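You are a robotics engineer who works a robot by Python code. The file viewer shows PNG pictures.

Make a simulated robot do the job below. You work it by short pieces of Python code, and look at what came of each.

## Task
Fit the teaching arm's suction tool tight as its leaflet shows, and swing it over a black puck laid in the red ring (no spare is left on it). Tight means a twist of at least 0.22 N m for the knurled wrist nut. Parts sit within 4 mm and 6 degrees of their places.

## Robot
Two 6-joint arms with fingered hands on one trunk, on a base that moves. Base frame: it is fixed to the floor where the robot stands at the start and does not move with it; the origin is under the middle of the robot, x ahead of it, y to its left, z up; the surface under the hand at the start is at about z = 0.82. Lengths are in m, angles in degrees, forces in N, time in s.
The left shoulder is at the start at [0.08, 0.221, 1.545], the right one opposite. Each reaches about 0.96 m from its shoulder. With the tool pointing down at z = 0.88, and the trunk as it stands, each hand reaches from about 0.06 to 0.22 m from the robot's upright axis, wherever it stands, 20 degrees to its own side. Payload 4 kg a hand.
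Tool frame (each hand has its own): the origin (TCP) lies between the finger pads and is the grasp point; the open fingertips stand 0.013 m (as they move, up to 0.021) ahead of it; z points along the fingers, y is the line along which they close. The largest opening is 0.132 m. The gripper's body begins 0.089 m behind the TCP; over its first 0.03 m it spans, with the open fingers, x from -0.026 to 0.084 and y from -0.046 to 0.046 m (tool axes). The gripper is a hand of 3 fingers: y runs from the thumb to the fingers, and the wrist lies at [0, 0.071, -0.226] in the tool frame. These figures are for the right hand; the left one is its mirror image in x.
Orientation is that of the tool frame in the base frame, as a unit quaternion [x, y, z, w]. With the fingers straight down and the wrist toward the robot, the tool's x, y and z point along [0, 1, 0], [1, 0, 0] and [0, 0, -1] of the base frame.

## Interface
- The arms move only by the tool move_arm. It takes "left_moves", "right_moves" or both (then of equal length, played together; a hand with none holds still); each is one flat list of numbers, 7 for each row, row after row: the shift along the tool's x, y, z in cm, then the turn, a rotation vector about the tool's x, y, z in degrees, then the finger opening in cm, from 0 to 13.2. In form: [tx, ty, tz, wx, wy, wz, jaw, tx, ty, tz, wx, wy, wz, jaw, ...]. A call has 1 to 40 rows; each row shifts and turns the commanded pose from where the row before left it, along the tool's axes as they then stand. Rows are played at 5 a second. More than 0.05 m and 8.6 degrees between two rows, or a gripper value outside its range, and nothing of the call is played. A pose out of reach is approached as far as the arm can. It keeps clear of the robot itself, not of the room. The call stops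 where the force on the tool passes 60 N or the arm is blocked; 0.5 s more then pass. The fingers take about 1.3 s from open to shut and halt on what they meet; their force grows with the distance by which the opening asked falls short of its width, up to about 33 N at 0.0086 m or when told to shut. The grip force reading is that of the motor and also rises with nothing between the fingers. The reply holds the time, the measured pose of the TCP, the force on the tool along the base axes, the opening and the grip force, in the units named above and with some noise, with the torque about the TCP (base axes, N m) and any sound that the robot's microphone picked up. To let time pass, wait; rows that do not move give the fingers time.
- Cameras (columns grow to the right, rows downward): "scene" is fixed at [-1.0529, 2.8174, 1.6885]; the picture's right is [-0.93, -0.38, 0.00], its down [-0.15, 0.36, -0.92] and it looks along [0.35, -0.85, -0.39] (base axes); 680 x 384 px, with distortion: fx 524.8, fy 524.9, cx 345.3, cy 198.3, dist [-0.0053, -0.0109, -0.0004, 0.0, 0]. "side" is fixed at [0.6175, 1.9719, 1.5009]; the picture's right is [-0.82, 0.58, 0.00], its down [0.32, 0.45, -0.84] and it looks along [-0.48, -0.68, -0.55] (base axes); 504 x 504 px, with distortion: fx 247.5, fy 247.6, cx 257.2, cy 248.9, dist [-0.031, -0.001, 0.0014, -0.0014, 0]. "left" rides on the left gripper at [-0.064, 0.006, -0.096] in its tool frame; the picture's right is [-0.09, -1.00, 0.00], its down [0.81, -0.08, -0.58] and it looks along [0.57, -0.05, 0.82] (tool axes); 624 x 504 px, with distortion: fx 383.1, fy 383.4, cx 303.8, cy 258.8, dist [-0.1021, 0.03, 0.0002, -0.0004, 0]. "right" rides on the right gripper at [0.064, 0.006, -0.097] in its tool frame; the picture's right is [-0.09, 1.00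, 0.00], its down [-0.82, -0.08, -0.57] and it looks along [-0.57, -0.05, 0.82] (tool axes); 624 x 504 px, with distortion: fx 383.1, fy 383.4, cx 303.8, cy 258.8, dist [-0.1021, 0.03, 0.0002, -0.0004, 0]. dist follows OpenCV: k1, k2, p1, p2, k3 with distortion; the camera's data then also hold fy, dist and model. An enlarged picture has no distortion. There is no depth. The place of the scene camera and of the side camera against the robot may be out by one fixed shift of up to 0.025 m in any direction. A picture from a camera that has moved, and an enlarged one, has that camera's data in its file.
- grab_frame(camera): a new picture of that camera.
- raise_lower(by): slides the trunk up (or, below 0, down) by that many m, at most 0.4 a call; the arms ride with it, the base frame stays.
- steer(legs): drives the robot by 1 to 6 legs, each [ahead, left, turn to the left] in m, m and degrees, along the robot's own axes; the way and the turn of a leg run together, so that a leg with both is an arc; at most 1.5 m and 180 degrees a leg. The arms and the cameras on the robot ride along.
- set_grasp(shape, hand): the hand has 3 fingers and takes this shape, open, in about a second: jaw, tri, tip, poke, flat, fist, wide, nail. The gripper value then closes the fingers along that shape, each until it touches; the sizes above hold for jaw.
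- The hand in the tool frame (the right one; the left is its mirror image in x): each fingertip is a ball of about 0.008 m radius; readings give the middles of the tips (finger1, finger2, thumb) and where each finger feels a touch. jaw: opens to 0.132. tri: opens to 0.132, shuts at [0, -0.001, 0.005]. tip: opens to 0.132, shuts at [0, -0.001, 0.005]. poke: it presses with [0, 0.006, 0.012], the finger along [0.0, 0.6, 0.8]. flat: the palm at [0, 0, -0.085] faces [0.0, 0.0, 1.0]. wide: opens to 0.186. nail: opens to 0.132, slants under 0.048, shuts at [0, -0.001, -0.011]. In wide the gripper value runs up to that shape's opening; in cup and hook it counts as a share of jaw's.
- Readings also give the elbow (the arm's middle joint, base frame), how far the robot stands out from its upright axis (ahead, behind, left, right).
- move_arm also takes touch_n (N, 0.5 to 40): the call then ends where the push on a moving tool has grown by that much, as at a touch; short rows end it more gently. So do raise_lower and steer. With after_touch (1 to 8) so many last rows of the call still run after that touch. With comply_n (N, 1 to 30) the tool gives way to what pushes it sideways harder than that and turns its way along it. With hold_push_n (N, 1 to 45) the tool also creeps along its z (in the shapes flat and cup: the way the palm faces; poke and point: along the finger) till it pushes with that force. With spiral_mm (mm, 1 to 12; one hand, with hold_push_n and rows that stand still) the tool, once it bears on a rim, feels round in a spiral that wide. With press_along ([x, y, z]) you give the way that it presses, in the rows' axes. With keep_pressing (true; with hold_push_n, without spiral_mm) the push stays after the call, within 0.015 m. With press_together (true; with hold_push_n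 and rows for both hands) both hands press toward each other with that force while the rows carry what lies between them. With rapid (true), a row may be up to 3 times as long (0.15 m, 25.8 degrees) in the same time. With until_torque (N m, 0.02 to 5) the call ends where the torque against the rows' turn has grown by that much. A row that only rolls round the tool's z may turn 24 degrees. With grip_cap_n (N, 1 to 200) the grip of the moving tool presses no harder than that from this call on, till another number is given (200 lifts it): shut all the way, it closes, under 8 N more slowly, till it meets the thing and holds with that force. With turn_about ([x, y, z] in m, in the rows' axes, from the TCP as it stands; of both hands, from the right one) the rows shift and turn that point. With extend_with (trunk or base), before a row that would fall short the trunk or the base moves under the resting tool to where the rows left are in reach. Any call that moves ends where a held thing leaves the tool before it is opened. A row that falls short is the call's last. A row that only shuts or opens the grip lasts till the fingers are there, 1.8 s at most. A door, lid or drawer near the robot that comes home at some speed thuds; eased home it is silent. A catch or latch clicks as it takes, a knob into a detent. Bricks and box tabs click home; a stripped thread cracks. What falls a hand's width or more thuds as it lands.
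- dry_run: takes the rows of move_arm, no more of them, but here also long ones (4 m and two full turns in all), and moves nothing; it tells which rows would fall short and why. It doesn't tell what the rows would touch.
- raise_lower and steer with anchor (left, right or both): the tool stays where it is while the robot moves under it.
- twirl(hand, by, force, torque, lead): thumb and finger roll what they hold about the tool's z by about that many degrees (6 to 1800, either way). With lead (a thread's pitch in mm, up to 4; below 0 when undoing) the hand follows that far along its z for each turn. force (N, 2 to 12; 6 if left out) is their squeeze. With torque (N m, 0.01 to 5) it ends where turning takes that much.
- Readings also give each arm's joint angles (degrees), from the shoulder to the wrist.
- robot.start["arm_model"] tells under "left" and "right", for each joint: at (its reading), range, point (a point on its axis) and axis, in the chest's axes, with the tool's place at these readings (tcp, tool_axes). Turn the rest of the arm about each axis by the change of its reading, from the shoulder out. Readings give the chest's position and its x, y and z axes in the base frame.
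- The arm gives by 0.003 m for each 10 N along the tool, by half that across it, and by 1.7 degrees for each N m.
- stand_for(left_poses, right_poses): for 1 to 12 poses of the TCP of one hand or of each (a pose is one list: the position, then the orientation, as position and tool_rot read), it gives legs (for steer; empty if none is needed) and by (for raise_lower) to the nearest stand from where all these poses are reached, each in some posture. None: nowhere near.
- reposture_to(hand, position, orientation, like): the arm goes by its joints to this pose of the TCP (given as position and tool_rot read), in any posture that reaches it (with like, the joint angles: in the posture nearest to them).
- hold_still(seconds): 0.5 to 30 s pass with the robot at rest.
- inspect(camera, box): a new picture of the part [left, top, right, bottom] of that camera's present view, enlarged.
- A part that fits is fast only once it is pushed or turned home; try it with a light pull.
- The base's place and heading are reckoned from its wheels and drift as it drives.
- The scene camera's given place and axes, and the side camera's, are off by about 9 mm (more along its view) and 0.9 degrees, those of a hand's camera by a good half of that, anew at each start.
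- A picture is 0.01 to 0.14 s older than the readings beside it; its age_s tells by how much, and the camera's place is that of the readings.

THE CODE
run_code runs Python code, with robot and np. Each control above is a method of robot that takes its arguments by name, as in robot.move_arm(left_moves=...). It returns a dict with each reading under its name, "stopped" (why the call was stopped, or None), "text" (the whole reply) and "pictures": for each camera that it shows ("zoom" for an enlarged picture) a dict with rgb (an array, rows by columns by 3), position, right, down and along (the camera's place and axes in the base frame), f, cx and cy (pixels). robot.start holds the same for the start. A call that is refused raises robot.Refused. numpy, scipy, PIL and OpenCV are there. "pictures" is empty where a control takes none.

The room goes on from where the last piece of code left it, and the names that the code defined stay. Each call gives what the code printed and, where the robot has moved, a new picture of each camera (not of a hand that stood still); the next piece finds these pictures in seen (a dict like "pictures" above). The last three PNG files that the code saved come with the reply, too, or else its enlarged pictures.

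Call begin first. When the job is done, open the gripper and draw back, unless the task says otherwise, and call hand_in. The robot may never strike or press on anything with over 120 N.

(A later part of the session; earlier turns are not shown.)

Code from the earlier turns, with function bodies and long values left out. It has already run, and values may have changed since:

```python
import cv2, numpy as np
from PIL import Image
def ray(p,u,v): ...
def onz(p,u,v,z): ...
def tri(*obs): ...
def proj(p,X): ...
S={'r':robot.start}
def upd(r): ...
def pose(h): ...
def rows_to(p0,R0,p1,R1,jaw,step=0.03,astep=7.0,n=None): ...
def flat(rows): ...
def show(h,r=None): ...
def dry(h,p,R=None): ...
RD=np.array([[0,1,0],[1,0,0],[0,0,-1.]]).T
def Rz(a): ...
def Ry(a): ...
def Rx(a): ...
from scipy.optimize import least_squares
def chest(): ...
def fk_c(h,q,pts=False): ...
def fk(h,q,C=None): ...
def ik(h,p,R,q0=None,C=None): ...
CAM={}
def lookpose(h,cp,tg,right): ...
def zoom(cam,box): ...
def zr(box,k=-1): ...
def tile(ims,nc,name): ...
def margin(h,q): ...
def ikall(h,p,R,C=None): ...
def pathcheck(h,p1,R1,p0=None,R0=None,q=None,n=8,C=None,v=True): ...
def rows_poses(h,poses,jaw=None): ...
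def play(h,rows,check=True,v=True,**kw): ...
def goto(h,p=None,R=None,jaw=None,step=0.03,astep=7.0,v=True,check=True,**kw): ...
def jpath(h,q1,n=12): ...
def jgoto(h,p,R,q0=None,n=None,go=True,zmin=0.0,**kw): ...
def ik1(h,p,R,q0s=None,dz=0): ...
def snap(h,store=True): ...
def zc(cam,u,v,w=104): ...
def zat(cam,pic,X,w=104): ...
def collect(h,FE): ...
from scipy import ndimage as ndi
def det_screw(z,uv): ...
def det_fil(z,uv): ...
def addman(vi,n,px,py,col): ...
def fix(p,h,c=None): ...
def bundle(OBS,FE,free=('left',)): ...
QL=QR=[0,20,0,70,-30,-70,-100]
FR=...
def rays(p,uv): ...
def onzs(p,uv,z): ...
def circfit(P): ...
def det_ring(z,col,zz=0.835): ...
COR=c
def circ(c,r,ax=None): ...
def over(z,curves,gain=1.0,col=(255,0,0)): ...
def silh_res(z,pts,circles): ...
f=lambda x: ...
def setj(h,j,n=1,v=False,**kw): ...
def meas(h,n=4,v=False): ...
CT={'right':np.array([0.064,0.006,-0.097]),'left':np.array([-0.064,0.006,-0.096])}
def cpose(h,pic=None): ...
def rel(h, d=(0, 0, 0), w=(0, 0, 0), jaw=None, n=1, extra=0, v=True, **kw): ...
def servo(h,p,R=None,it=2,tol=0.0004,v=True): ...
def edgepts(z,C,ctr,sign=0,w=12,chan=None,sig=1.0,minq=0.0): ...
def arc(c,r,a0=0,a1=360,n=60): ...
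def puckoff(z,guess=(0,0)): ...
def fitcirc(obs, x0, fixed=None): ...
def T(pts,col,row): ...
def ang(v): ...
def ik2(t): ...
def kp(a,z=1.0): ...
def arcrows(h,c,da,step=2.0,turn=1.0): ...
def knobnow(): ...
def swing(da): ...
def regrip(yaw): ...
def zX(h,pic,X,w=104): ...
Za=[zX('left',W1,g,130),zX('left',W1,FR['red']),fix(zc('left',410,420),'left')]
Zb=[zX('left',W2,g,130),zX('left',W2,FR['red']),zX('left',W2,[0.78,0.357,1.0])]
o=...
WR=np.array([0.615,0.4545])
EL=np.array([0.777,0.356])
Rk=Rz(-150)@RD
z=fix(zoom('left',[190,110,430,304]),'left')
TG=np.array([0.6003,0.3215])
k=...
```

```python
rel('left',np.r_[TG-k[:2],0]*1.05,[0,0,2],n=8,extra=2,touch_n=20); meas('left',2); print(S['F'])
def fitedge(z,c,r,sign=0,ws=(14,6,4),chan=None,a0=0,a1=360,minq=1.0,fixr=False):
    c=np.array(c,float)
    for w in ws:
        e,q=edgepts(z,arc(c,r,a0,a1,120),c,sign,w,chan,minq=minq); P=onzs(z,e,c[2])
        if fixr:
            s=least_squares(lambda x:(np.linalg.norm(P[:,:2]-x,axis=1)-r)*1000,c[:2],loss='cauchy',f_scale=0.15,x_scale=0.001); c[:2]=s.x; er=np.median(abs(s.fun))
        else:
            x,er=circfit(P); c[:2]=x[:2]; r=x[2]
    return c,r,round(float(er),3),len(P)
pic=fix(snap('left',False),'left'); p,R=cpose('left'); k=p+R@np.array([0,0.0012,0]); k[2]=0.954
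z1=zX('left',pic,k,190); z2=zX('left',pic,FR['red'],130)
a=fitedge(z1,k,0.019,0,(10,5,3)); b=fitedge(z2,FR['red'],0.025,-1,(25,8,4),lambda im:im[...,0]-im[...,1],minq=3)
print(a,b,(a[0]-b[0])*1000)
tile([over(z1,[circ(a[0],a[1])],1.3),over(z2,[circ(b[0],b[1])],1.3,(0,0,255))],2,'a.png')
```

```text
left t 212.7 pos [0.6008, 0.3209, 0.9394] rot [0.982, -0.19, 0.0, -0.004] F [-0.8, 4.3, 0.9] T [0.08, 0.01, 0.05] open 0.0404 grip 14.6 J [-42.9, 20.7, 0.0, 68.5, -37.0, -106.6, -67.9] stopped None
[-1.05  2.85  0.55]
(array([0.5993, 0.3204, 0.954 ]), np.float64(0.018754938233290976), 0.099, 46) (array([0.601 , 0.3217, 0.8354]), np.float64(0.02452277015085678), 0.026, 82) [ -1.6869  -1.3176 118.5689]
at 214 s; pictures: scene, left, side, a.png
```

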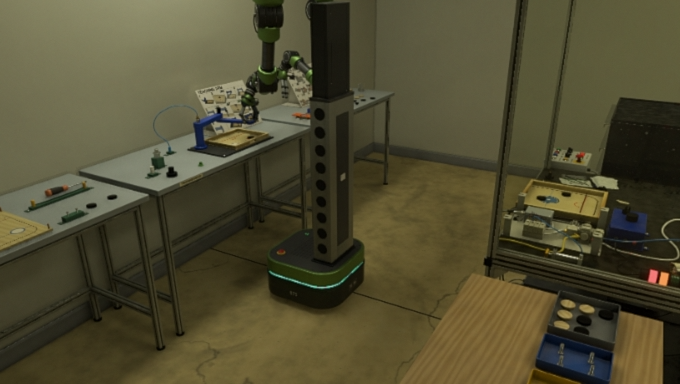

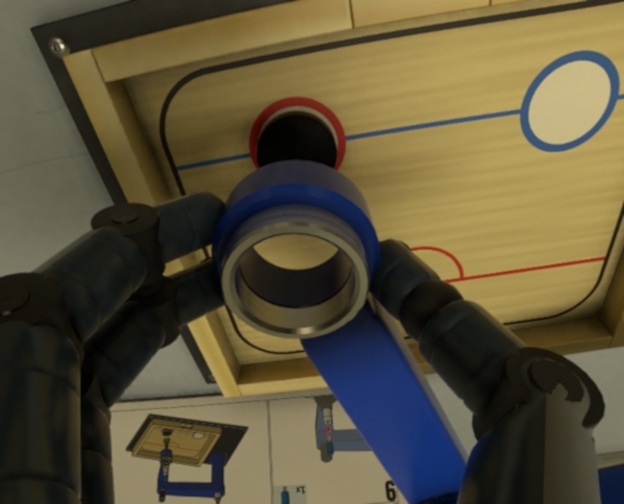

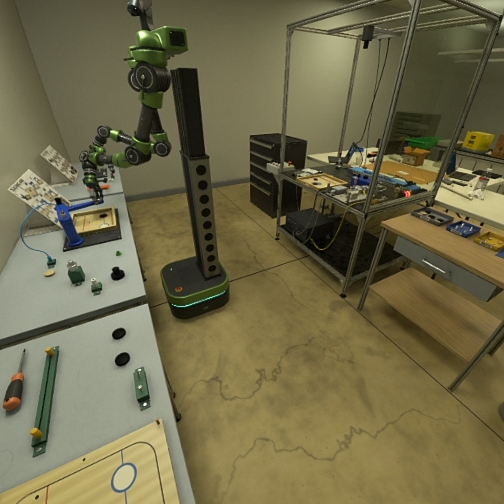

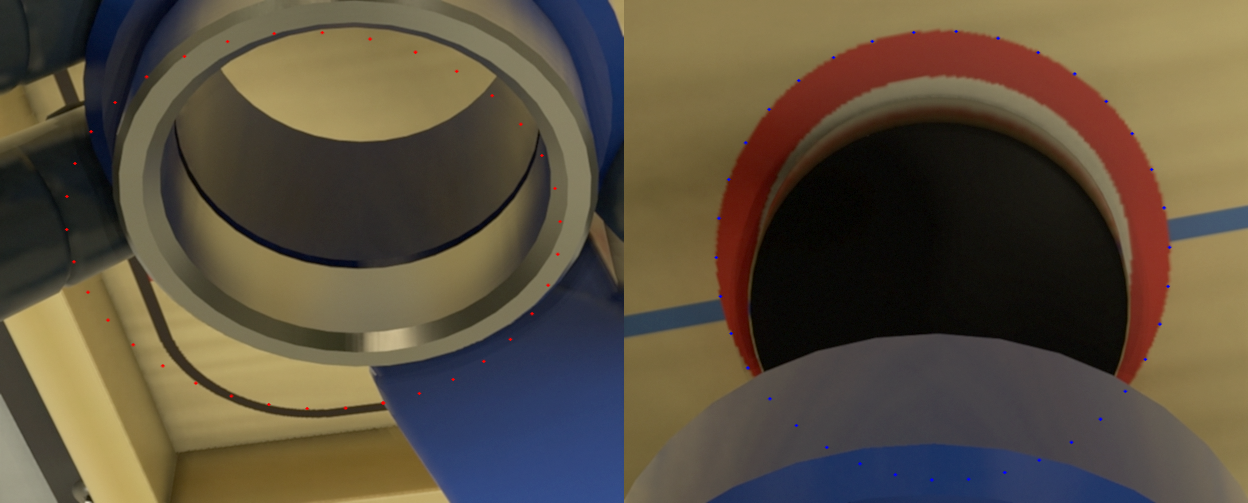

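```python
meas('left',6); print(S['tips'],S['r'].get('left_touch'))
raw=zoom('left',[150,130,450,372]); z=fix(raw,'left'); p,R=cpose('left',raw)
cv=[]
for tp in S['tips']:
    c_=p+R@tp; cv.append(circ(c_,0.008,c_-z['position']))
pts=[(119,190),(597,185),(360,365),(170,305),(540,300),(200,55),(520,55)]
a=fitcirc([(z1,pts)],[0.6,0.32,0.954,0.019],{2:0.953}); print(a, 'in tool',R.T@(a[0][:3]-p))
a=fitcirc([(z1,pts)],[0.6,0.32,0.954,0.019]); print(a, 'in tool',R.T@(a[0][:3]-p))
Image.fromarray(over(z,cv,1.6)).save('a.png')
```

```text
[[-0.0123  0.0275  0.0048]
 [ 0.0123  0.0246  0.0038]
 [ 0.0001 -0.0291  0.004 ]] [[-0.0102, 0.0227, 0.0053], [0.0076, 0.0207, 0.0039], [-0.0013, -0.0231, 0.004]]
(array([0.5975, 0.3243, 0.953 , 0.0178]), 0.4) in tool [-0.0044 -0.002  -0.0143]
(array([0.5408, 0.3435, 1.0255, 0.    ]), 0.0) in tool [-0.064  0.001 -0.087]
at 217 s; pictures: scene, side, a.png
```

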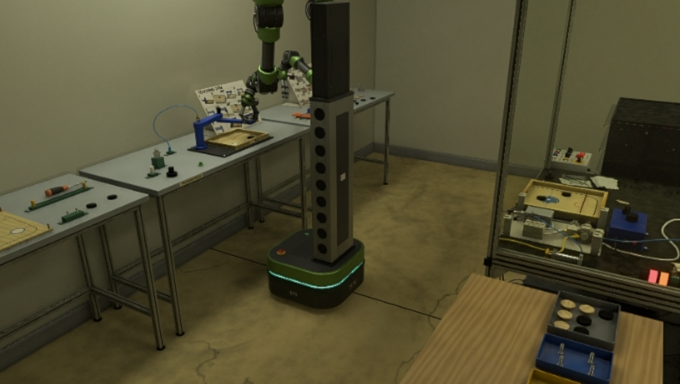

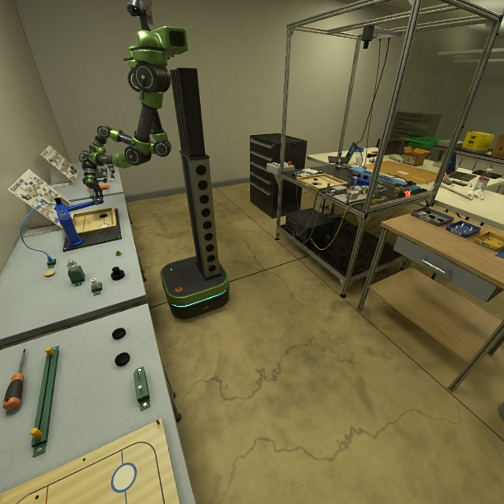

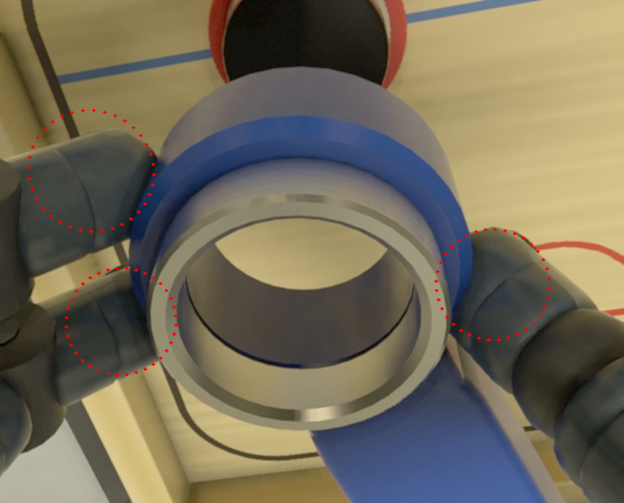

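```python
rel('left',[0.0022,-0.002,0],n=3,extra=2)
setj('left',6.8); rel('left',[0,0,0.045],n=4)
p,R=lookpose('left',[0.6005,0.3215,1.14],[0.6005,0.3215,0.83],Rz(-170)@np.array([-1,0,0]))
print(p,R[:,2]); jgoto('left',p,R,go=False)
```

```text
left t 218.1 pos [0.603, 0.3198, 0.9377] rot [0.982, -0.189, 0.001, -0.002] F [-2.0, 2.8, 0.9] T [0.05, 0.01, 0.11] open 0.0404 grip 13.8 J [-42.9, 21.1, 0.0, 67.9, -36.9, -106.4, -67.7] stopped None
left t 220.9 pos [0.6041, 0.3192, 0.9837] rot [0.981, -0.192, 0.003, -0.001] F [0.4, 0.4, -0.6] T [-0.03, -0.02, 0.0] open 0.0675 grip 0.0 J [-42.8, 20.5, 0.0, 76.3, -38.5, -112.1, -72.9] stopped None
[0.5983 0.3235 1.0233] [-0.1001  0.5672 -0.8175]
q [ -48.8   27.1    0.    66.4  -48.6  -97.2 -138.1] path min [0.5892 0.3148 0.9847] max [0.5999 0.3235 1.0233]
at 221 s; pictures: scene, left, side
```

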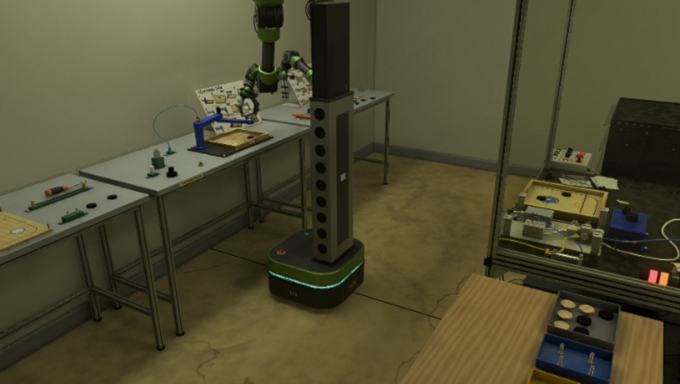

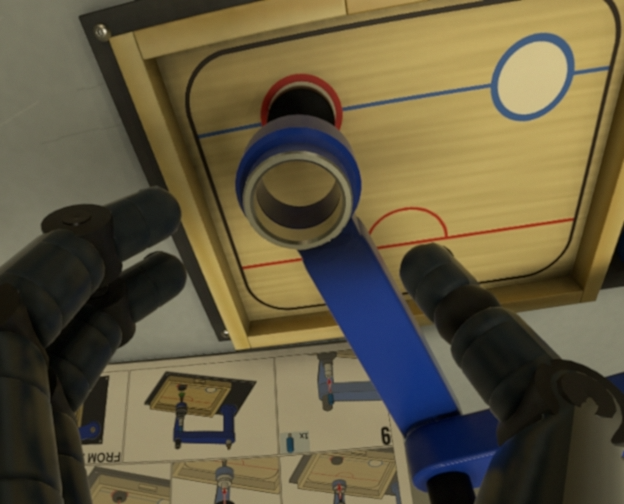

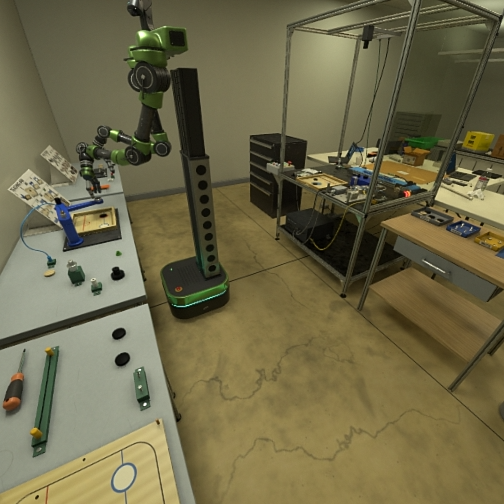

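```python
def camat(h,cp,R):
    c=COR[h]; t=CT[h]+CAM[h][1]@c[:3]
    return np.array(cp,float)-R@t
Rv=Rz(-150)@Rx(-10)@RD
p=camat('left',[0.6005,0.3215,1.14],Rv); print(p)
goto('left',[0.604,0.319,1.0],Rz(-125)@RD,jaw=11)
jgoto('left',p,Rv,zmin=0.99)
meas('left',1); W3=fix(snap('left'),'left'); print(W3['position'])
z=zX('left',W3,[0.6005,0.3215,0.9],150)
b=fitedge(z,FR['red'],0.025,-1,(25,8,4),lambda im:im[...,0]-im[...,1],minq=3); print(b)
Image.fromarray(over(z,[circ([0.6005,0.3215,0.952],0.018),circ(b[0],b[1])],1.3,(0,0,255))).save('a.png')
```

```text
[0.6252 0.281  1.0433]
left t 221.7 pos [0.6046, 0.3172, 1.0005] rot [0.954, -0.3, 0.001, 0.0] F [-0.3, -1.4, -0.9] T [0.0, 0.0, 0.01] open 0.1102 grip 0.0 J [-43.4, 18.5, 0.0, 82.0, -40.7, -107.5, -85.5] stopped None
q [ -44.6   27.6    0.    74.5  -41.7 -100.7 -111.5] path min [0.6089 0.281  1.0098] max [0.6252 0.3067 1.0433]
left t 223.2 pos [0.6255, 0.2824, 1.0438] rot [0.863, -0.497, -0.076, -0.042] F [-0.3, -0.2, 0.7] T [0.01, 0.02, -0.01] open 0.1105 grip 0.1 J [-45.0, 27.3, 0.0, 75.4, -41.8, -101.6, -111.5] stopped None
[0.6002 0.3214 1.1398]
(array([0.5992, 0.318 , 0.8354]), np.float64(0.021864639557175256), 0.042, 82)
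at 224 s; pictures: scene, left, side, a.png
```

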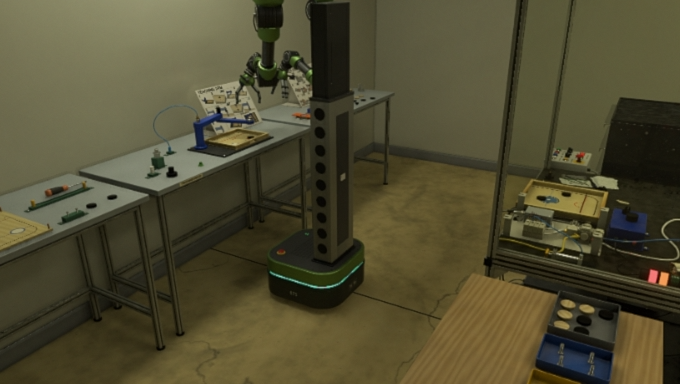

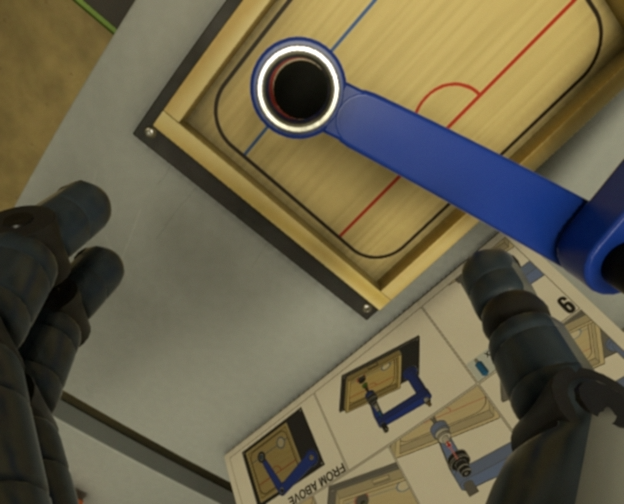

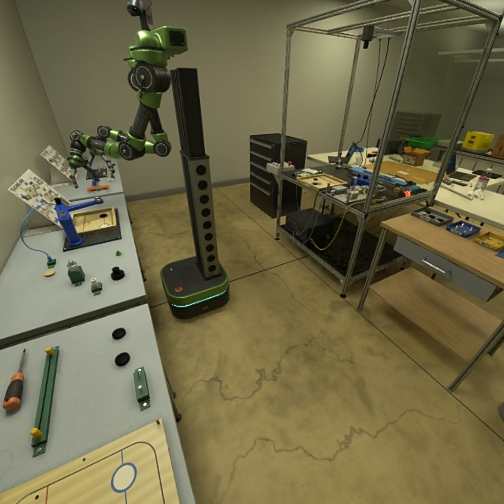

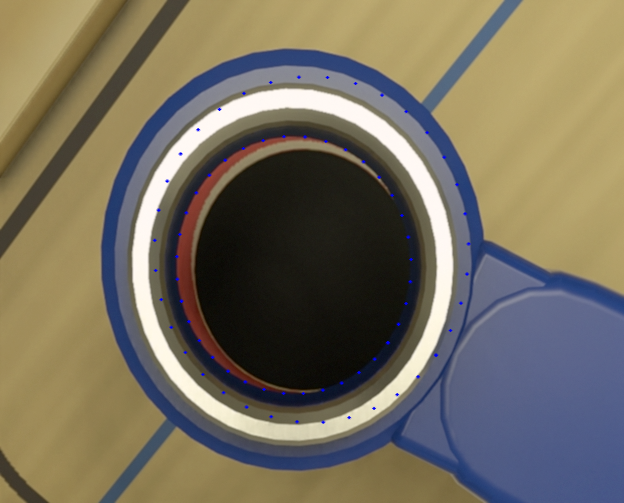

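```python
g=z['rgb'].astype(float).min(2)>225
lab,n=ndi.label(ndi.binary_fill_holes(ndi.binary_closing(g,iterations=3))); i=lab[265,293]
cc=cv2.findContours((lab==i).astype(np.uint8),0,1)[0][0][:,0]; x,e=circfit(onzs(z,cc,0.952)); print('wrist',x,e)
pk=fitcirc([(z,[(195,270),(304,149),(304,391),(230,180),(230,360),(380,180)])],[0.6,0.32,0.845,0.02],{2:0.845});print('puck',pk)
rr=fitcirc([(z,[(191,270),(304,141),(222,178),(222,362)])],[0.6,0.32,0.835,0.021],{2:0.835,3:0.0207});print('red inner',rr)
```

```text
wrist [0.6031 0.318  0.0363] 3.9868768595888966
puck (array([0.6014, 0.3187, 0.845 , 0.02  ]), 0.09)
red inner (array([0.6002, 0.3188, 0.835 , 0.0207]), 0.78)
at 224 s; pictures: none, as the robot has not moved
```

```python
w0=fitcirc([(z,[(132,262),(293,88),(453,262),(293,441)])],[0.6,0.32,0.952,0.018],{2:0.952});print(w0)
w1=fitedge(z,w0[0][:3],w0[0][3],-1,(5,3));print(w1)
print('offset to puck mm',(w1[0][:2]-pk[0][:2])*1000)
```

```text
(array([0.5997, 0.3189, 0.952 , 0.0185]), 0.02)
(array([0.5997, 0.3189, 0.952 ]), np.float64(0.018442852102855987), 0.002, 120)
offset to puck mm [-1.7645  0.2411]
at 224 s; pictures: none, as the robot has not moved
```

```python
jgoto('left',[0.58,0.60,1.06],Rz(-130)@RD,zmin=1.02)
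setj('left',13.2)
jgoto('left',[0.70,0.90,0.96],Rz(-100)@Rx(22)@RD,zmin=0.95)
meas('left',1); S1=fix(snap('left'),'left')
Zs1=zX('left',S1,[0.773,0.905,0.89],170)
jgoto('left',[0.74,0.93,0.98],Rz(-125)@RD,zmin=0.95)
meas('left',1); S2=fix(snap('left'),'left')
Zs2=zX('left',S2,[0.773,0.905,0.89],170)
tile([Zs1['rgb'],Zs2['rgb']],2,'a.png')
```

```text
q [ -10.8   -7.6    0.   123.7  -36.4  -96.5 -123.6] path min [0.58   0.3236 1.0324] max [0.6428 0.6    1.06  ]
left t 227.3 pos [0.5818, 0.6013, 1.06] rot [0.939, -0.345, 0.001, -0.001] F [-0.2, 0.1, -0.5] T [-0.01, 0.04, -0.02] open 0.1105 grip 0.2 J [-11.6, -8.0, 0.0, 124.3, -36.9, -96.8, -123.4] stopped None
q [  35.4    6.     0.    88.8  -22.6  -55.7 -114.9] path min [0.6143 0.6302 0.96  ] max [0.7017 0.9    1.0434]
left t 232.2 pos [0.6989, 0.8979, 0.961] rot [0.978, -0.086, 0.188, 0.017] F [0.3, 0.6, -0.4] T [0.03, 0.01, -0.05] open 0.1318 grip 0.0 J [35.7, 5.0, 0.0, 90.7, -22.1, -56.3, -115.6] stopped None
q [  32.8   21.6    0.    73.8  -20.6  -60.7 -147.1] path min [0.7073 0.9036 0.9607] max [0.74 0.93 0.98]
left t 234.1 pos [0.7383, 0.9325, 0.9783] rot [0.953, -0.302, -0.001, 0.002] F [0.2, 0.1, 0.3] T [-0.02, -0.01, 0.0] open 0.1318 grip 0.0 J [33.5, 20.6, 0.0, 75.5, -19.9, -61.0, -148.1] stopped None
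at 235 s; pictures: scene, left, side, a.png
```

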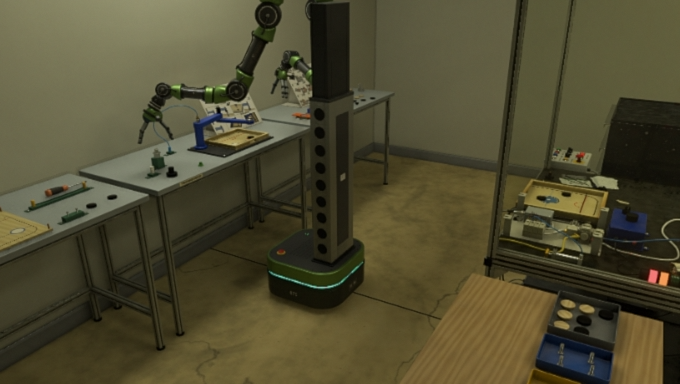

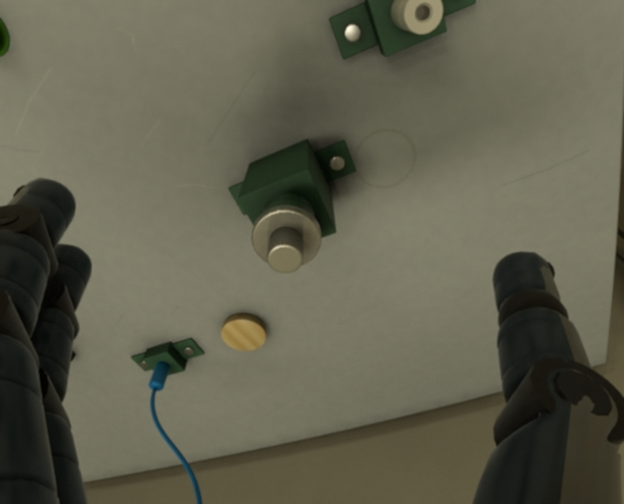

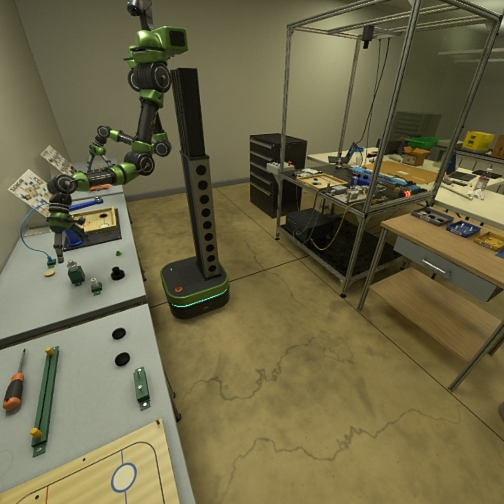

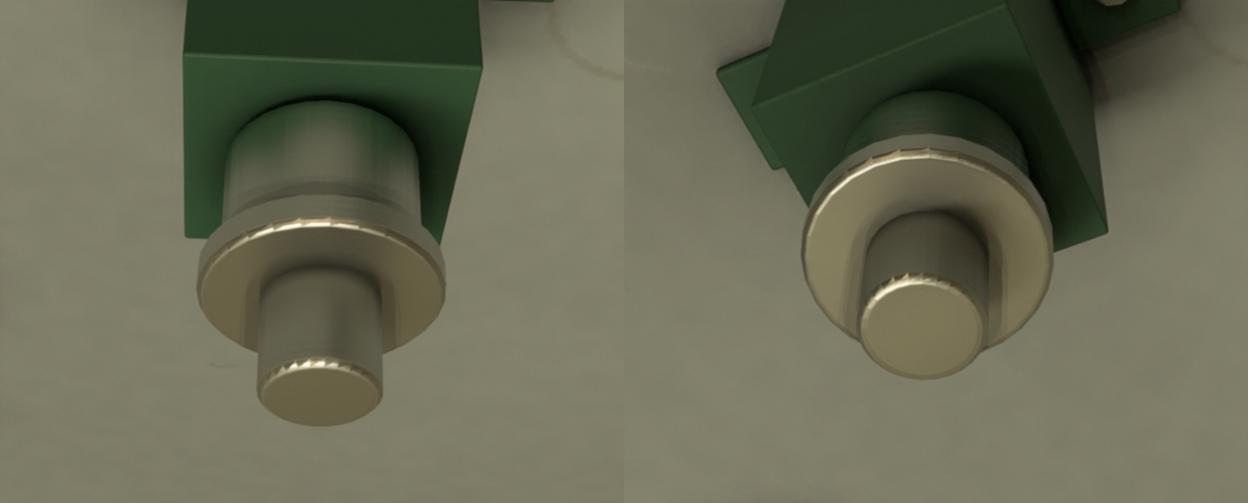

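```python
def fitrev(items,xy0):
    # items: name -> (z0,r0,[(pic,pts)...], fixr)
    names=list(items)
    def f(x):
        r=[]
        for i,n in enumerate(names):
            zz,rr=x[2+2*i],x[3+2*i]
            for z,uv in items[n][2]:
                # image-space distance to the projected circle
                C=proj(z,arc([x[0],x[1],zz],rr,0,360,721)); uv=np.array(uv,float)
                P=onzs(z,uv,zz); dd=np.linalg.norm(P[:,:2]-x[:2],axis=1)-rr
                r+=list(np.sign(dd)*np.linalg.norm(C[None]-uv[:,None],axis=2).min(1)*0+dd*1000)
            r.append((rr-items[n][1])*1000*(items[n][3] if len(items[n])>3 else 0.02)); r.append((zz-items[n][0])*1000*0.01)
        return np.array(r)
    x0=np.r_[xy0,np.concatenate([items[n][:2] for n in names])]
    s=least_squares(f,x0,x_scale=0.001,loss='soft_l1',f_scale=0.3)
    print('xy',s.x[:2],'rms',np.sqrt(np.mean(s.fun**2)).round(2))
    for i,n in enumerate(names): print('  ',n,s.x[2+2*i:4+2*i])
    return s.x
U=lambda p:T(p,1,0)
st=fitrev({'boss top':(0.91,0.008,[(Zs1,[(257,392),(383,395),(320,360),(322,426)]),(Zs2,U([(860,325),(986,325),(922,273),(922,379)]))]),
'boss base':(0.895,0.008,[(Zs1,[(320,266)]),(Zs2,U([(925,212)]))],1),
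'flange top':(0.895,0.018,[(Zs1,[(197,285),(446,290),(322,219)]),(Zs2,U([(803,255),(1052,255),(925,149)]))]),
'flange bot':(0.89,0.018,[(Zs1,[(322,194)]),(Zs2,U([(925,134)]))],1),
'body base':(0.87,0.0148,[(Zs1,[(322,101),(228,150),(416,155)]),(Zs2,U([(935,91)]))],0.3)},[0.773,0.905])
print(tri((Zs1,183,55),(Zs2,751-624,107)),tri((Zs1,482,68),(Zs2,1004-624,5)))
```

```text
xy [0.7678 0.9071] rms 0.25
   boss top [0.918  0.0084]
   boss base [0.9024 0.0081]
   flange top [0.9018 0.0175]
   flange bot [0.898 0.018]
   body base [0.878  0.0147]
(array([0.7447, 0.8886, 0.8763]), [0.0004, 0.0004]) (array([0.7493, 0.9299, 0.8763]), [0.0002, 0.0002])
at 235 s; pictures: none, as the robot has not moved
```

```python
ST=st[:2].copy(); Rs=Rz(-120)@RD
off=np.array([0,0.0027,0])
goto('left',np.r_[ST,0.945]-Rs@off,Rs,jaw=3.8,step=0.015)
meas('left',2); raw=zoom('left',[190,110,410,288]); z=fix(raw,'left'); p,R=cpose('left',raw); print(p)
a=fitedge(z,np.r_[ST,0.9012],0.0177,0,(16,6,3),a0=0,a1=360); print(a,'tool',R.T@(a[0]-p))
Image.fromarray(over(z,[circ(a[0],a[1]),circ(np.r_[a[0][:2],0.9175],0.008)],1.3)).save('a.png')
```

```text
left t 236.0 pos [0.7704, 0.9086, 0.9431] rot [0.966, -0.258, 0.0, 0.001] F [0.5, -0.1, -0.6] T [-0.02, 0.05, 0.03] open 0.0499 grip 0.0 J [29.0, 25.0, 0.0, 63.2, -27.3, -57.5, -134.1] stopped None
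[0.7702 0.9075 0.9436]
(array([0.7694, 0.9068, 0.9012]), np.float64(0.01776642497535697), 0.138, 88) tool [-0.0004  0.001   0.0424]
at 237 s; pictures: scene, left, side, a.png
```

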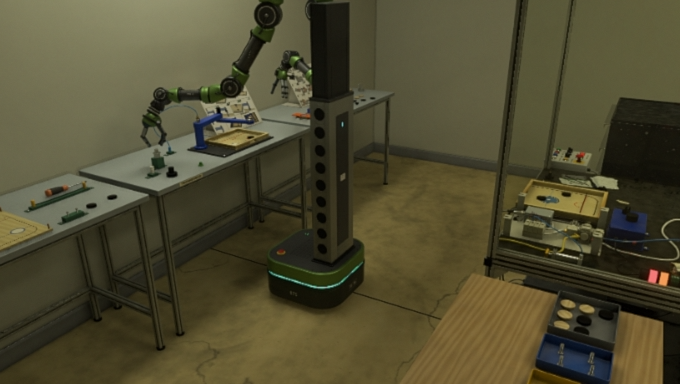

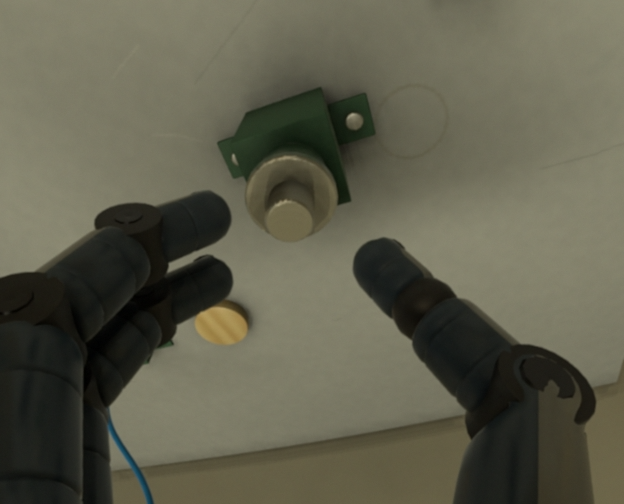

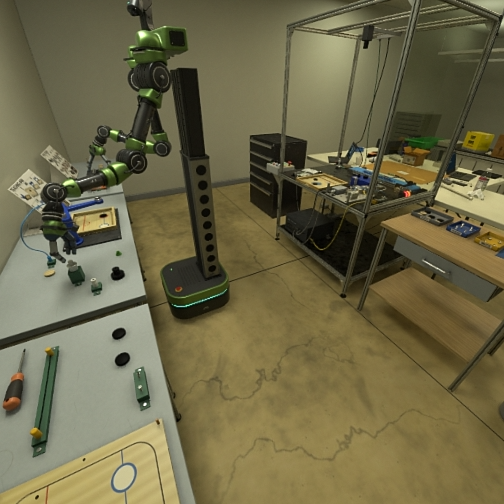

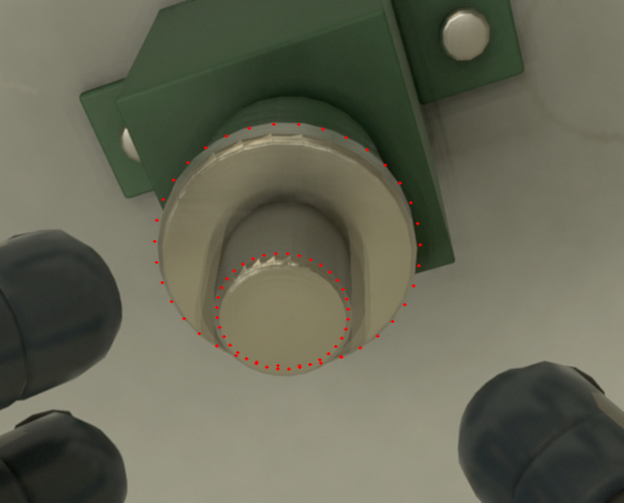

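```python
b=fitcirc([(z,[(216,317),(349,318),(283,259),(283,375)])],[*ST,0.9175,0.008],{2:0.9175}); t=R.T@(b[0][:3]-p); print(b,t)
d=R@(t-off-np.array([0,0,t[2]]))
rel('left',d+[0,0,-0.012],n=3)
rel('left',[0,0,0.9165-p[2]+0.012],n=6,extra=1,touch_n=4)
setj('left',0.2,v=True,grip_cap_n=20); meas('left',2); print(S['F'],S['T'],S['tips'],cpose('left')[0])
```

```text
(array([0.7702, 0.9064, 0.9175, 0.0081]), 0.01) [0.0005 0.0009 0.0261]
left t 238.1 pos [0.7712, 0.91, 0.9332] rot [0.966, -0.258, 0.001, 0.001] F [0.3, -0.3, -0.3] T [-0.01, -0.02, 0.0] open 0.0374 grip 0.1 J [29.2, 25.7, 0.0, 60.1, -28.0, -55.3, -132.9] stopped None
left t 239.7 pos [0.7711, 0.9097, 0.9181] rot [0.966, -0.258, 0.001, 0.001] F [0.9, 0.6, -0.6] T [0.0, 0.02, -0.01] open 0.0374 grip 0.0 J [29.1, 26.5, 0.0, 56.2, -29.1, -52.6, -131.0] stopped None
left 0.2 open 0.0081 grip 14.0 [[-0.0119, 0.0135, 0.0047], [0.012, 0.0132, 0.0047], [0.0, -0.0108, 0.003]] F [-0.5, -0.6, 0.5] {'left_touch': [[-0.0076, 0.0093, 0.0055], [0.0073, 0.0106, 0.0052], [-0.0007, -0.0051, 0.0044]]} None
[ 0.55  0.2  -0.65] [-0.02   0.015 -0.025] [[-0.0119  0.0135  0.0047]
 [ 0.0114  0.0118  0.0046]
 [ 0.0007 -0.011   0.0046]] [0.7708 0.9103 0.9175]
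at 243 s; pictures: scene, left, side
```

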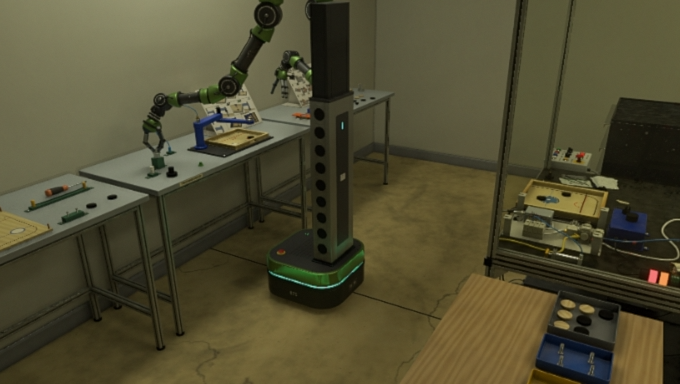

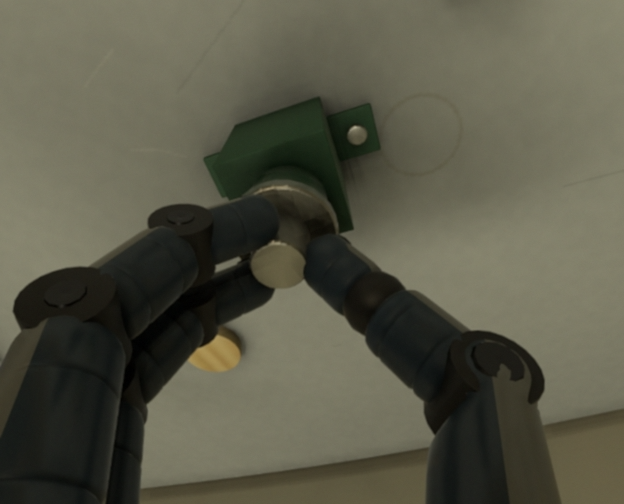

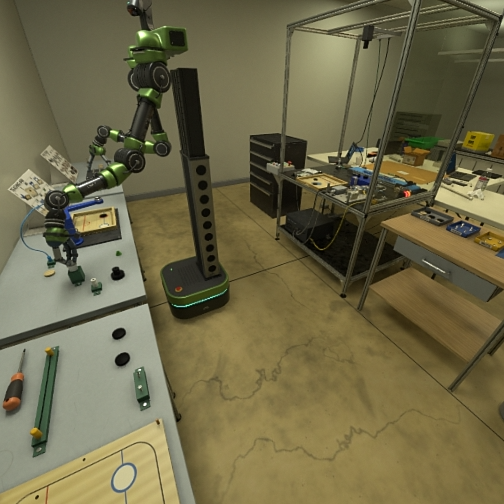

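```python
setj('left',0.0,v=True,grip_cap_n=20)
r=rel('left',[0,0,0.02],n=6,touch_n=8); 
r=rel('left',[0,0,0.055],n=8,touch_n=8)
meas('left',3); print(S['F'],S['tips'])
z=zoom('left',[190,110,410,288]); zs=zoom('side',[45,235,105,295])
tile([z['rgb'],zs['rgb']],2,'a.png')
```

```text
left 0.0 open 0.0081 grip 13.6 [[-0.0119, 0.0135, 0.0047], [0.0114, 0.0118, 0.0046], [0.0007, -0.011, 0.0046]] F [0.1, 0.1, 0.1] {'left_touch': [[-0.0064, 0.0095, 0.0047], [0.0067, 0.0096, 0.005], [-0.0005, -0.0052, 0.0039]]} None
left t 244.6 pos [0.7719, 0.9114, 0.9385] rot [0.966, -0.259, 0.001, 0.001] F [0.2, -0.2, -0.5] T [0.0, 0.0, 0.03] open 0.008 grip 20.1 J [29.2, 25.7, 0.0, 60.8, -27.7, -56.0, -133.4] stopped None
left t 247.3 pos [0.7703, 0.9112, 0.9931] rot [0.966, -0.258, 0.001, 0.0] F [0.2, 0.7, -0.8] T [-0.01, 0.0, -0.01] open 0.0076 grip 20.2 J [29.1, 24.6, 0.0, 71.7, -25.3, -64.7, -138.3] stopped None
[-0.3     0.0333 -0.5333] [[-0.0118  0.0109  0.0051]
 [ 0.0114  0.0118  0.0046]
 [ 0.0001 -0.0112  0.0024]]
at 249 s; pictures: scene, left, side, a.png
```

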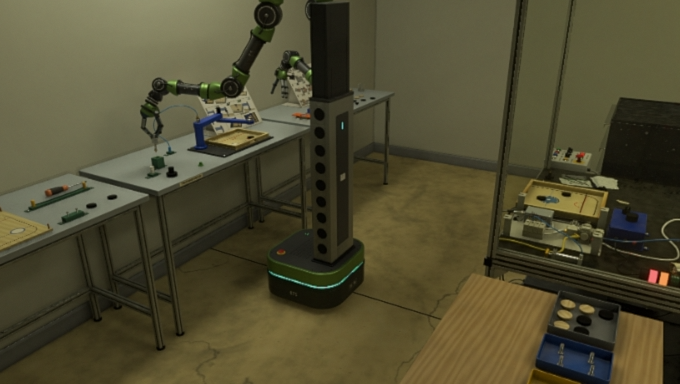

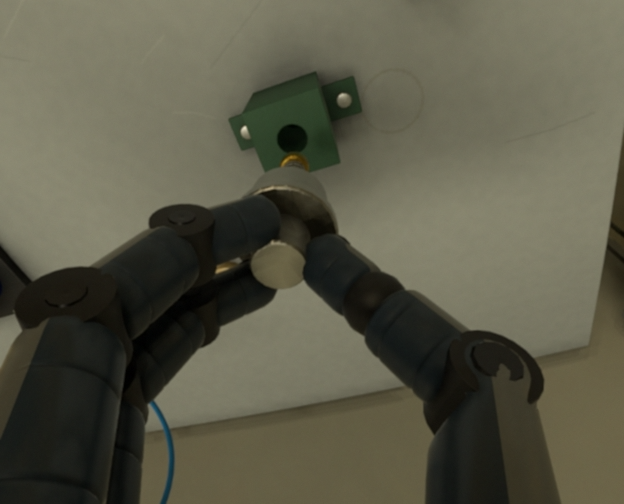

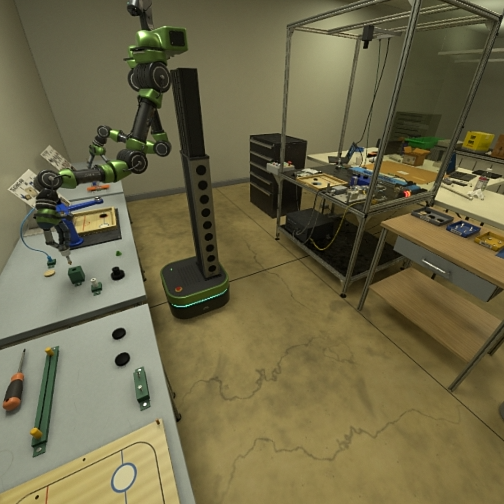

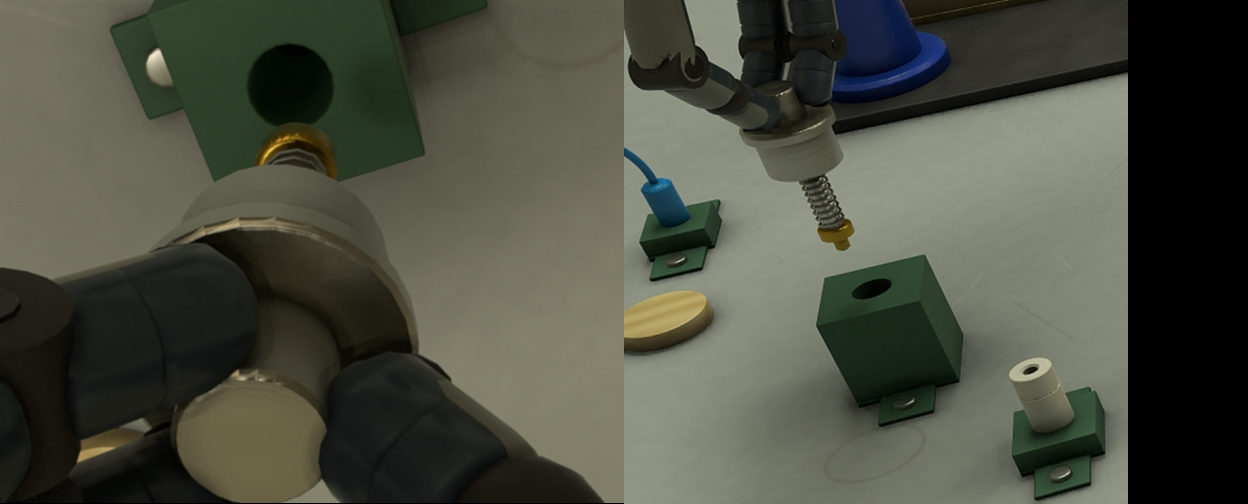

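```python
for yaw in(120,135,150,165,180):
  for tl in(30,45):
    R=Rz(yaw)@Rx(-tl)@RD; a=R@CAM['right'][1][:,2]; cp=np.array([0.60,0.32,0.955])-a*0.24; p=camat('right',cp,R)
    print(yaw,tl,p,cp,ik1('right',p,R,[QR,[0,0,0,110,30,-60,-170]]))
```

```text
120 30 [0.4927 0.268  1.0041] [0.4054 0.2225 1.0562] [-29, -31, 126, -40, -67, -80]
120 45 [0.4852 0.2637 0.9716] [0.3892 0.2131 0.9965] [-26, -38, 118, -52, -43, -56]
135 30 [0.5098 0.242  1.0041] [0.4373 0.1755 1.0562] [-10, -30, 126, -17, -50, -115]
135 45 [0.5037 0.2359 0.9716] [0.424  0.1622 0.9965] [4, -34, 117, 11, -26, -136]
150 30 [0.533  0.2213 1.0041] [0.4803 0.1383 1.0562] [4, -23, 122, 11, -51, -153]
150 45 [0.5287 0.2138 0.9716] [0.4709 0.122  0.9965] None
165 30 [0.5609 0.2074 1.0041] [0.5314 0.1135 1.0562] None
165 45 [0.5586 0.199  0.9716] [0.5265 0.0953 0.9965] None
180 30 [0.5914 0.2011 1.0041] [0.5872 0.1028 1.0562] None
180 45 [0.5914 0.1924 0.9716] [0.5872 0.084  0.9965] None
at 249 s; pictures: none, as the robot has not moved
```

```python
Rview=Rz(135)@Rx(-42)@RD
jgoto('right',[0.495,0.225,0.975],Rview,zmin=0.96)
goto('left',[0.70,0.90,1.04],Rs,step=0.02)
Ri=Rz(-145)@RD
jgoto('left',[0.60,0.65,1.07],Rz(-135)@RD,zmin=1.03)
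WR=np.array([0.6000,0.3205])
jgoto('left',np.r_[WR,1.06]-Ri@off,Ri,zmin=1.045)
meas('left',2)
```

```text
q [   6.2  -35.     0.   119.    10.2  -29.3 -137.9] path min [0.495 0.121 0.975] max [0.5319 0.225  1.0432]
right t 250.7 pos [0.4955, 0.2239, 0.9777] rot [-0.357, 0.862, 0.135, 0.333] F [0.2, 0.5, -0.2] T [-0.01, -0.03, 0.02] open 0.1321 grip 0.2 J [7.4, -35.5, 0.0, 119.5, 12.2, -29.2, -140.2] stopped None
left t 252.2 pos [0.7026, 0.8977, 1.0391] rot [0.966, -0.258, 0.001, 0.0] F [0.3, 0.2, -0.6] T [-0.01, -0.02, -0.02] open 0.0076 grip 20.1 J [31.1, 14.7, 0.0, 94.2, -22.4, -75.4, -145.5] stopped None
q [  -1.1   -6.4    0.   124.2  -30.6  -90.7 -135.6] path min [0.6    0.65   1.0414] max [0.6959 0.8377 1.07  ]
left t 254.9 pos [0.5991, 0.6504, 1.0694] rot [0.924, -0.382, 0.0, -0.003] F [-0.6, 0.1, -1.1] T [0.0, 0.03, -0.04] open 0.0077 grip 19.9 J [-1.6, -7.1, 0.0, 125.1, -31.2, -90.9, -135.1] stopped None
q [ -43.1   16.1    0.    95.1  -40.8 -102.7 -108.1] path min [0.6022 0.322  1.0553] max [0.6347 0.6024 1.0629]
left t 258.6 pos [0.601, 0.3222, 1.0603] rot [0.887, -0.462, 0.001, 0.004] F [0.7, 0.8, -0.1] T [-0.02, 0.01, 0.01] open 0.0077 grip 20.2 J [-43.4, 15.4, 0.0, 96.8, -40.7, -103.4, -108.2] stopped None
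at 260 s; pictures: scene, right, left, side
```

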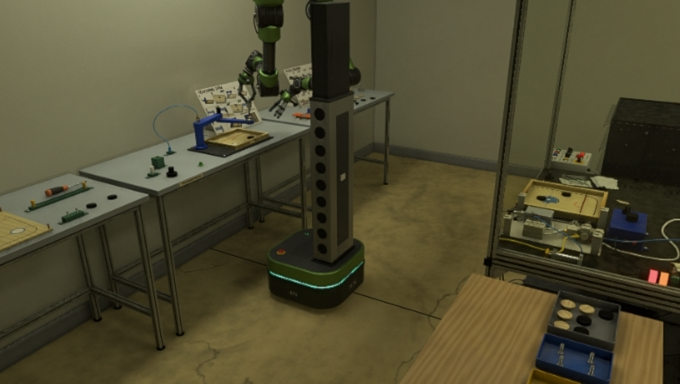

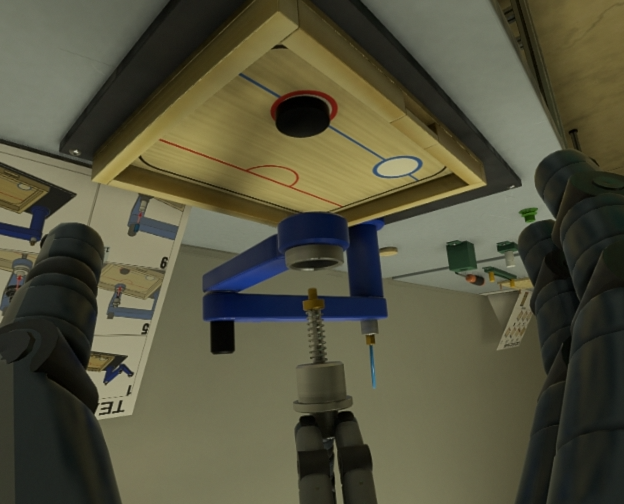

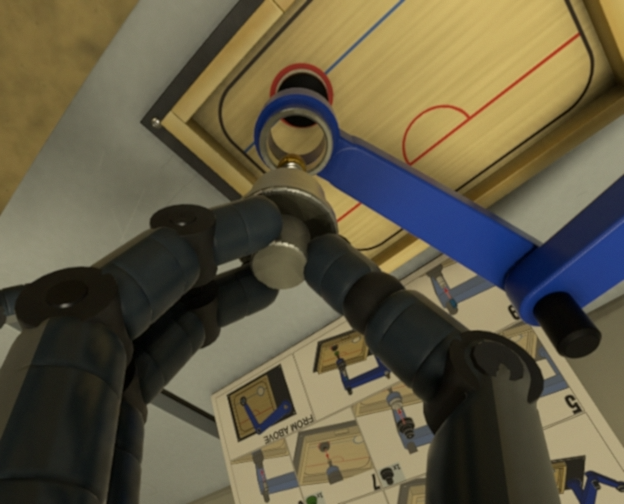

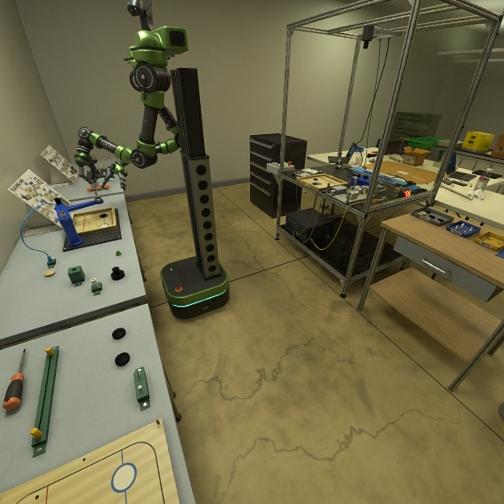

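```python
def sideview(h,xy,z0,z1,half=0.035,ppm=8,gain=1.4,grid=True,pic=None,cam=None):
    cam=cam or h
    base=robot.grab_frame(camera=cam)['pictures'][cam]
    if h in COR: base=fix(base,h)
    d=np.r_[np.array(xy)-base['position'][:2],0]; d/=np.linalg.norm(d); u=np.array([d[1],-d[0],0])
    cs=np.array([np.r_[xy,zz]+u*s for zz in(z0,z1) for s in(-half,half)]); uv=proj(base,cs)
    H,W=base['rgb'].shape[:2]; lo=uv.min(0)-3;hi=uv.max(0)+3; w=max(hi[0]-lo[0],(hi[1]-lo[1])*W/H,W/6+1); w=min(w,W); hh=w*H/W; c=(lo+hi)/2
    l=min(max(c[0]-w/2,0),W-w);t=min(max(c[1]-hh/2,0),H-hh)
    z=zoom(cam,[l,t,l+w,t+hh]); z=fix(z,h) if h in COR else z
    ss=np.arange(-half,half+1e-9,0.001/ppm); zz=np.arange(z1,z0-1e-9,-0.001/ppm)
    X=np.r_[xy,0]+ss[None,:,None]*u+zz[:,None,None]*np.array([0,0,1.])
    Y=X.reshape(-1,3)-z['position']; dep=Y@z['along']
    m=np.c_[z['f']*(Y@z['right'])/dep+z['cx'],z['f']*(Y@z['down'])/dep+z['cy']].reshape(len(zz),len(ss),2).astype(np.float32)
    im=cv2.remap(z['rgb'],m[...,0],m[...,1],cv2.INTER_CUBIC); raw=im.copy()
    im=(255*(im/255.)**(1/gain)).astype(np.uint8)
    if grid:
        ov=im.copy(); cx=int(round(half*1000*ppm))
        for k in range(-int(half*200),int(half*200)+1): cv2.line(ov,(cx+k*5*ppm,0),(cx+k*5*ppm,im.shape[0]),(255,0,0) if k==0 else (0,255,255),1)
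        for zk in np.arange(np.ceil(z0*100-1e-6),z1*100+1e-6):
            y=int(round((z1-zk/100)*1000*ppm)); cv2.line(ov,(0,y),(im.shape[1],y),(0,255,255),1); cv2.putText(im,f'{zk/100:.2f}',(2,y-2),0,0.45,(255,255,0),1);cv2.putText(ov,f'{zk/100:.2f}',(2,y-2),0,0.45,(255,255,0),1)
        im=cv2.addWeighted(ov,0.35,im,0.65,0)
    return {'im':im,'raw':raw,'u':u,'d':d,'z':z,'ppm':ppm,'half':half,'z1':z1,'xy':np.array(xy)}
a=sideview('right',WR,0.92,1.07,0.03,7); b=sideview('left',WR,0.92,1.07,0.03,7)
print(a['u'],b['u'])
tile([a['im'],b['im']],2,'a.png')
```

```text
[ 0.6806 -0.7327  0.    ] [-0.8175 -0.5759  0.    ]
at 260 s; pictures: a.png
```

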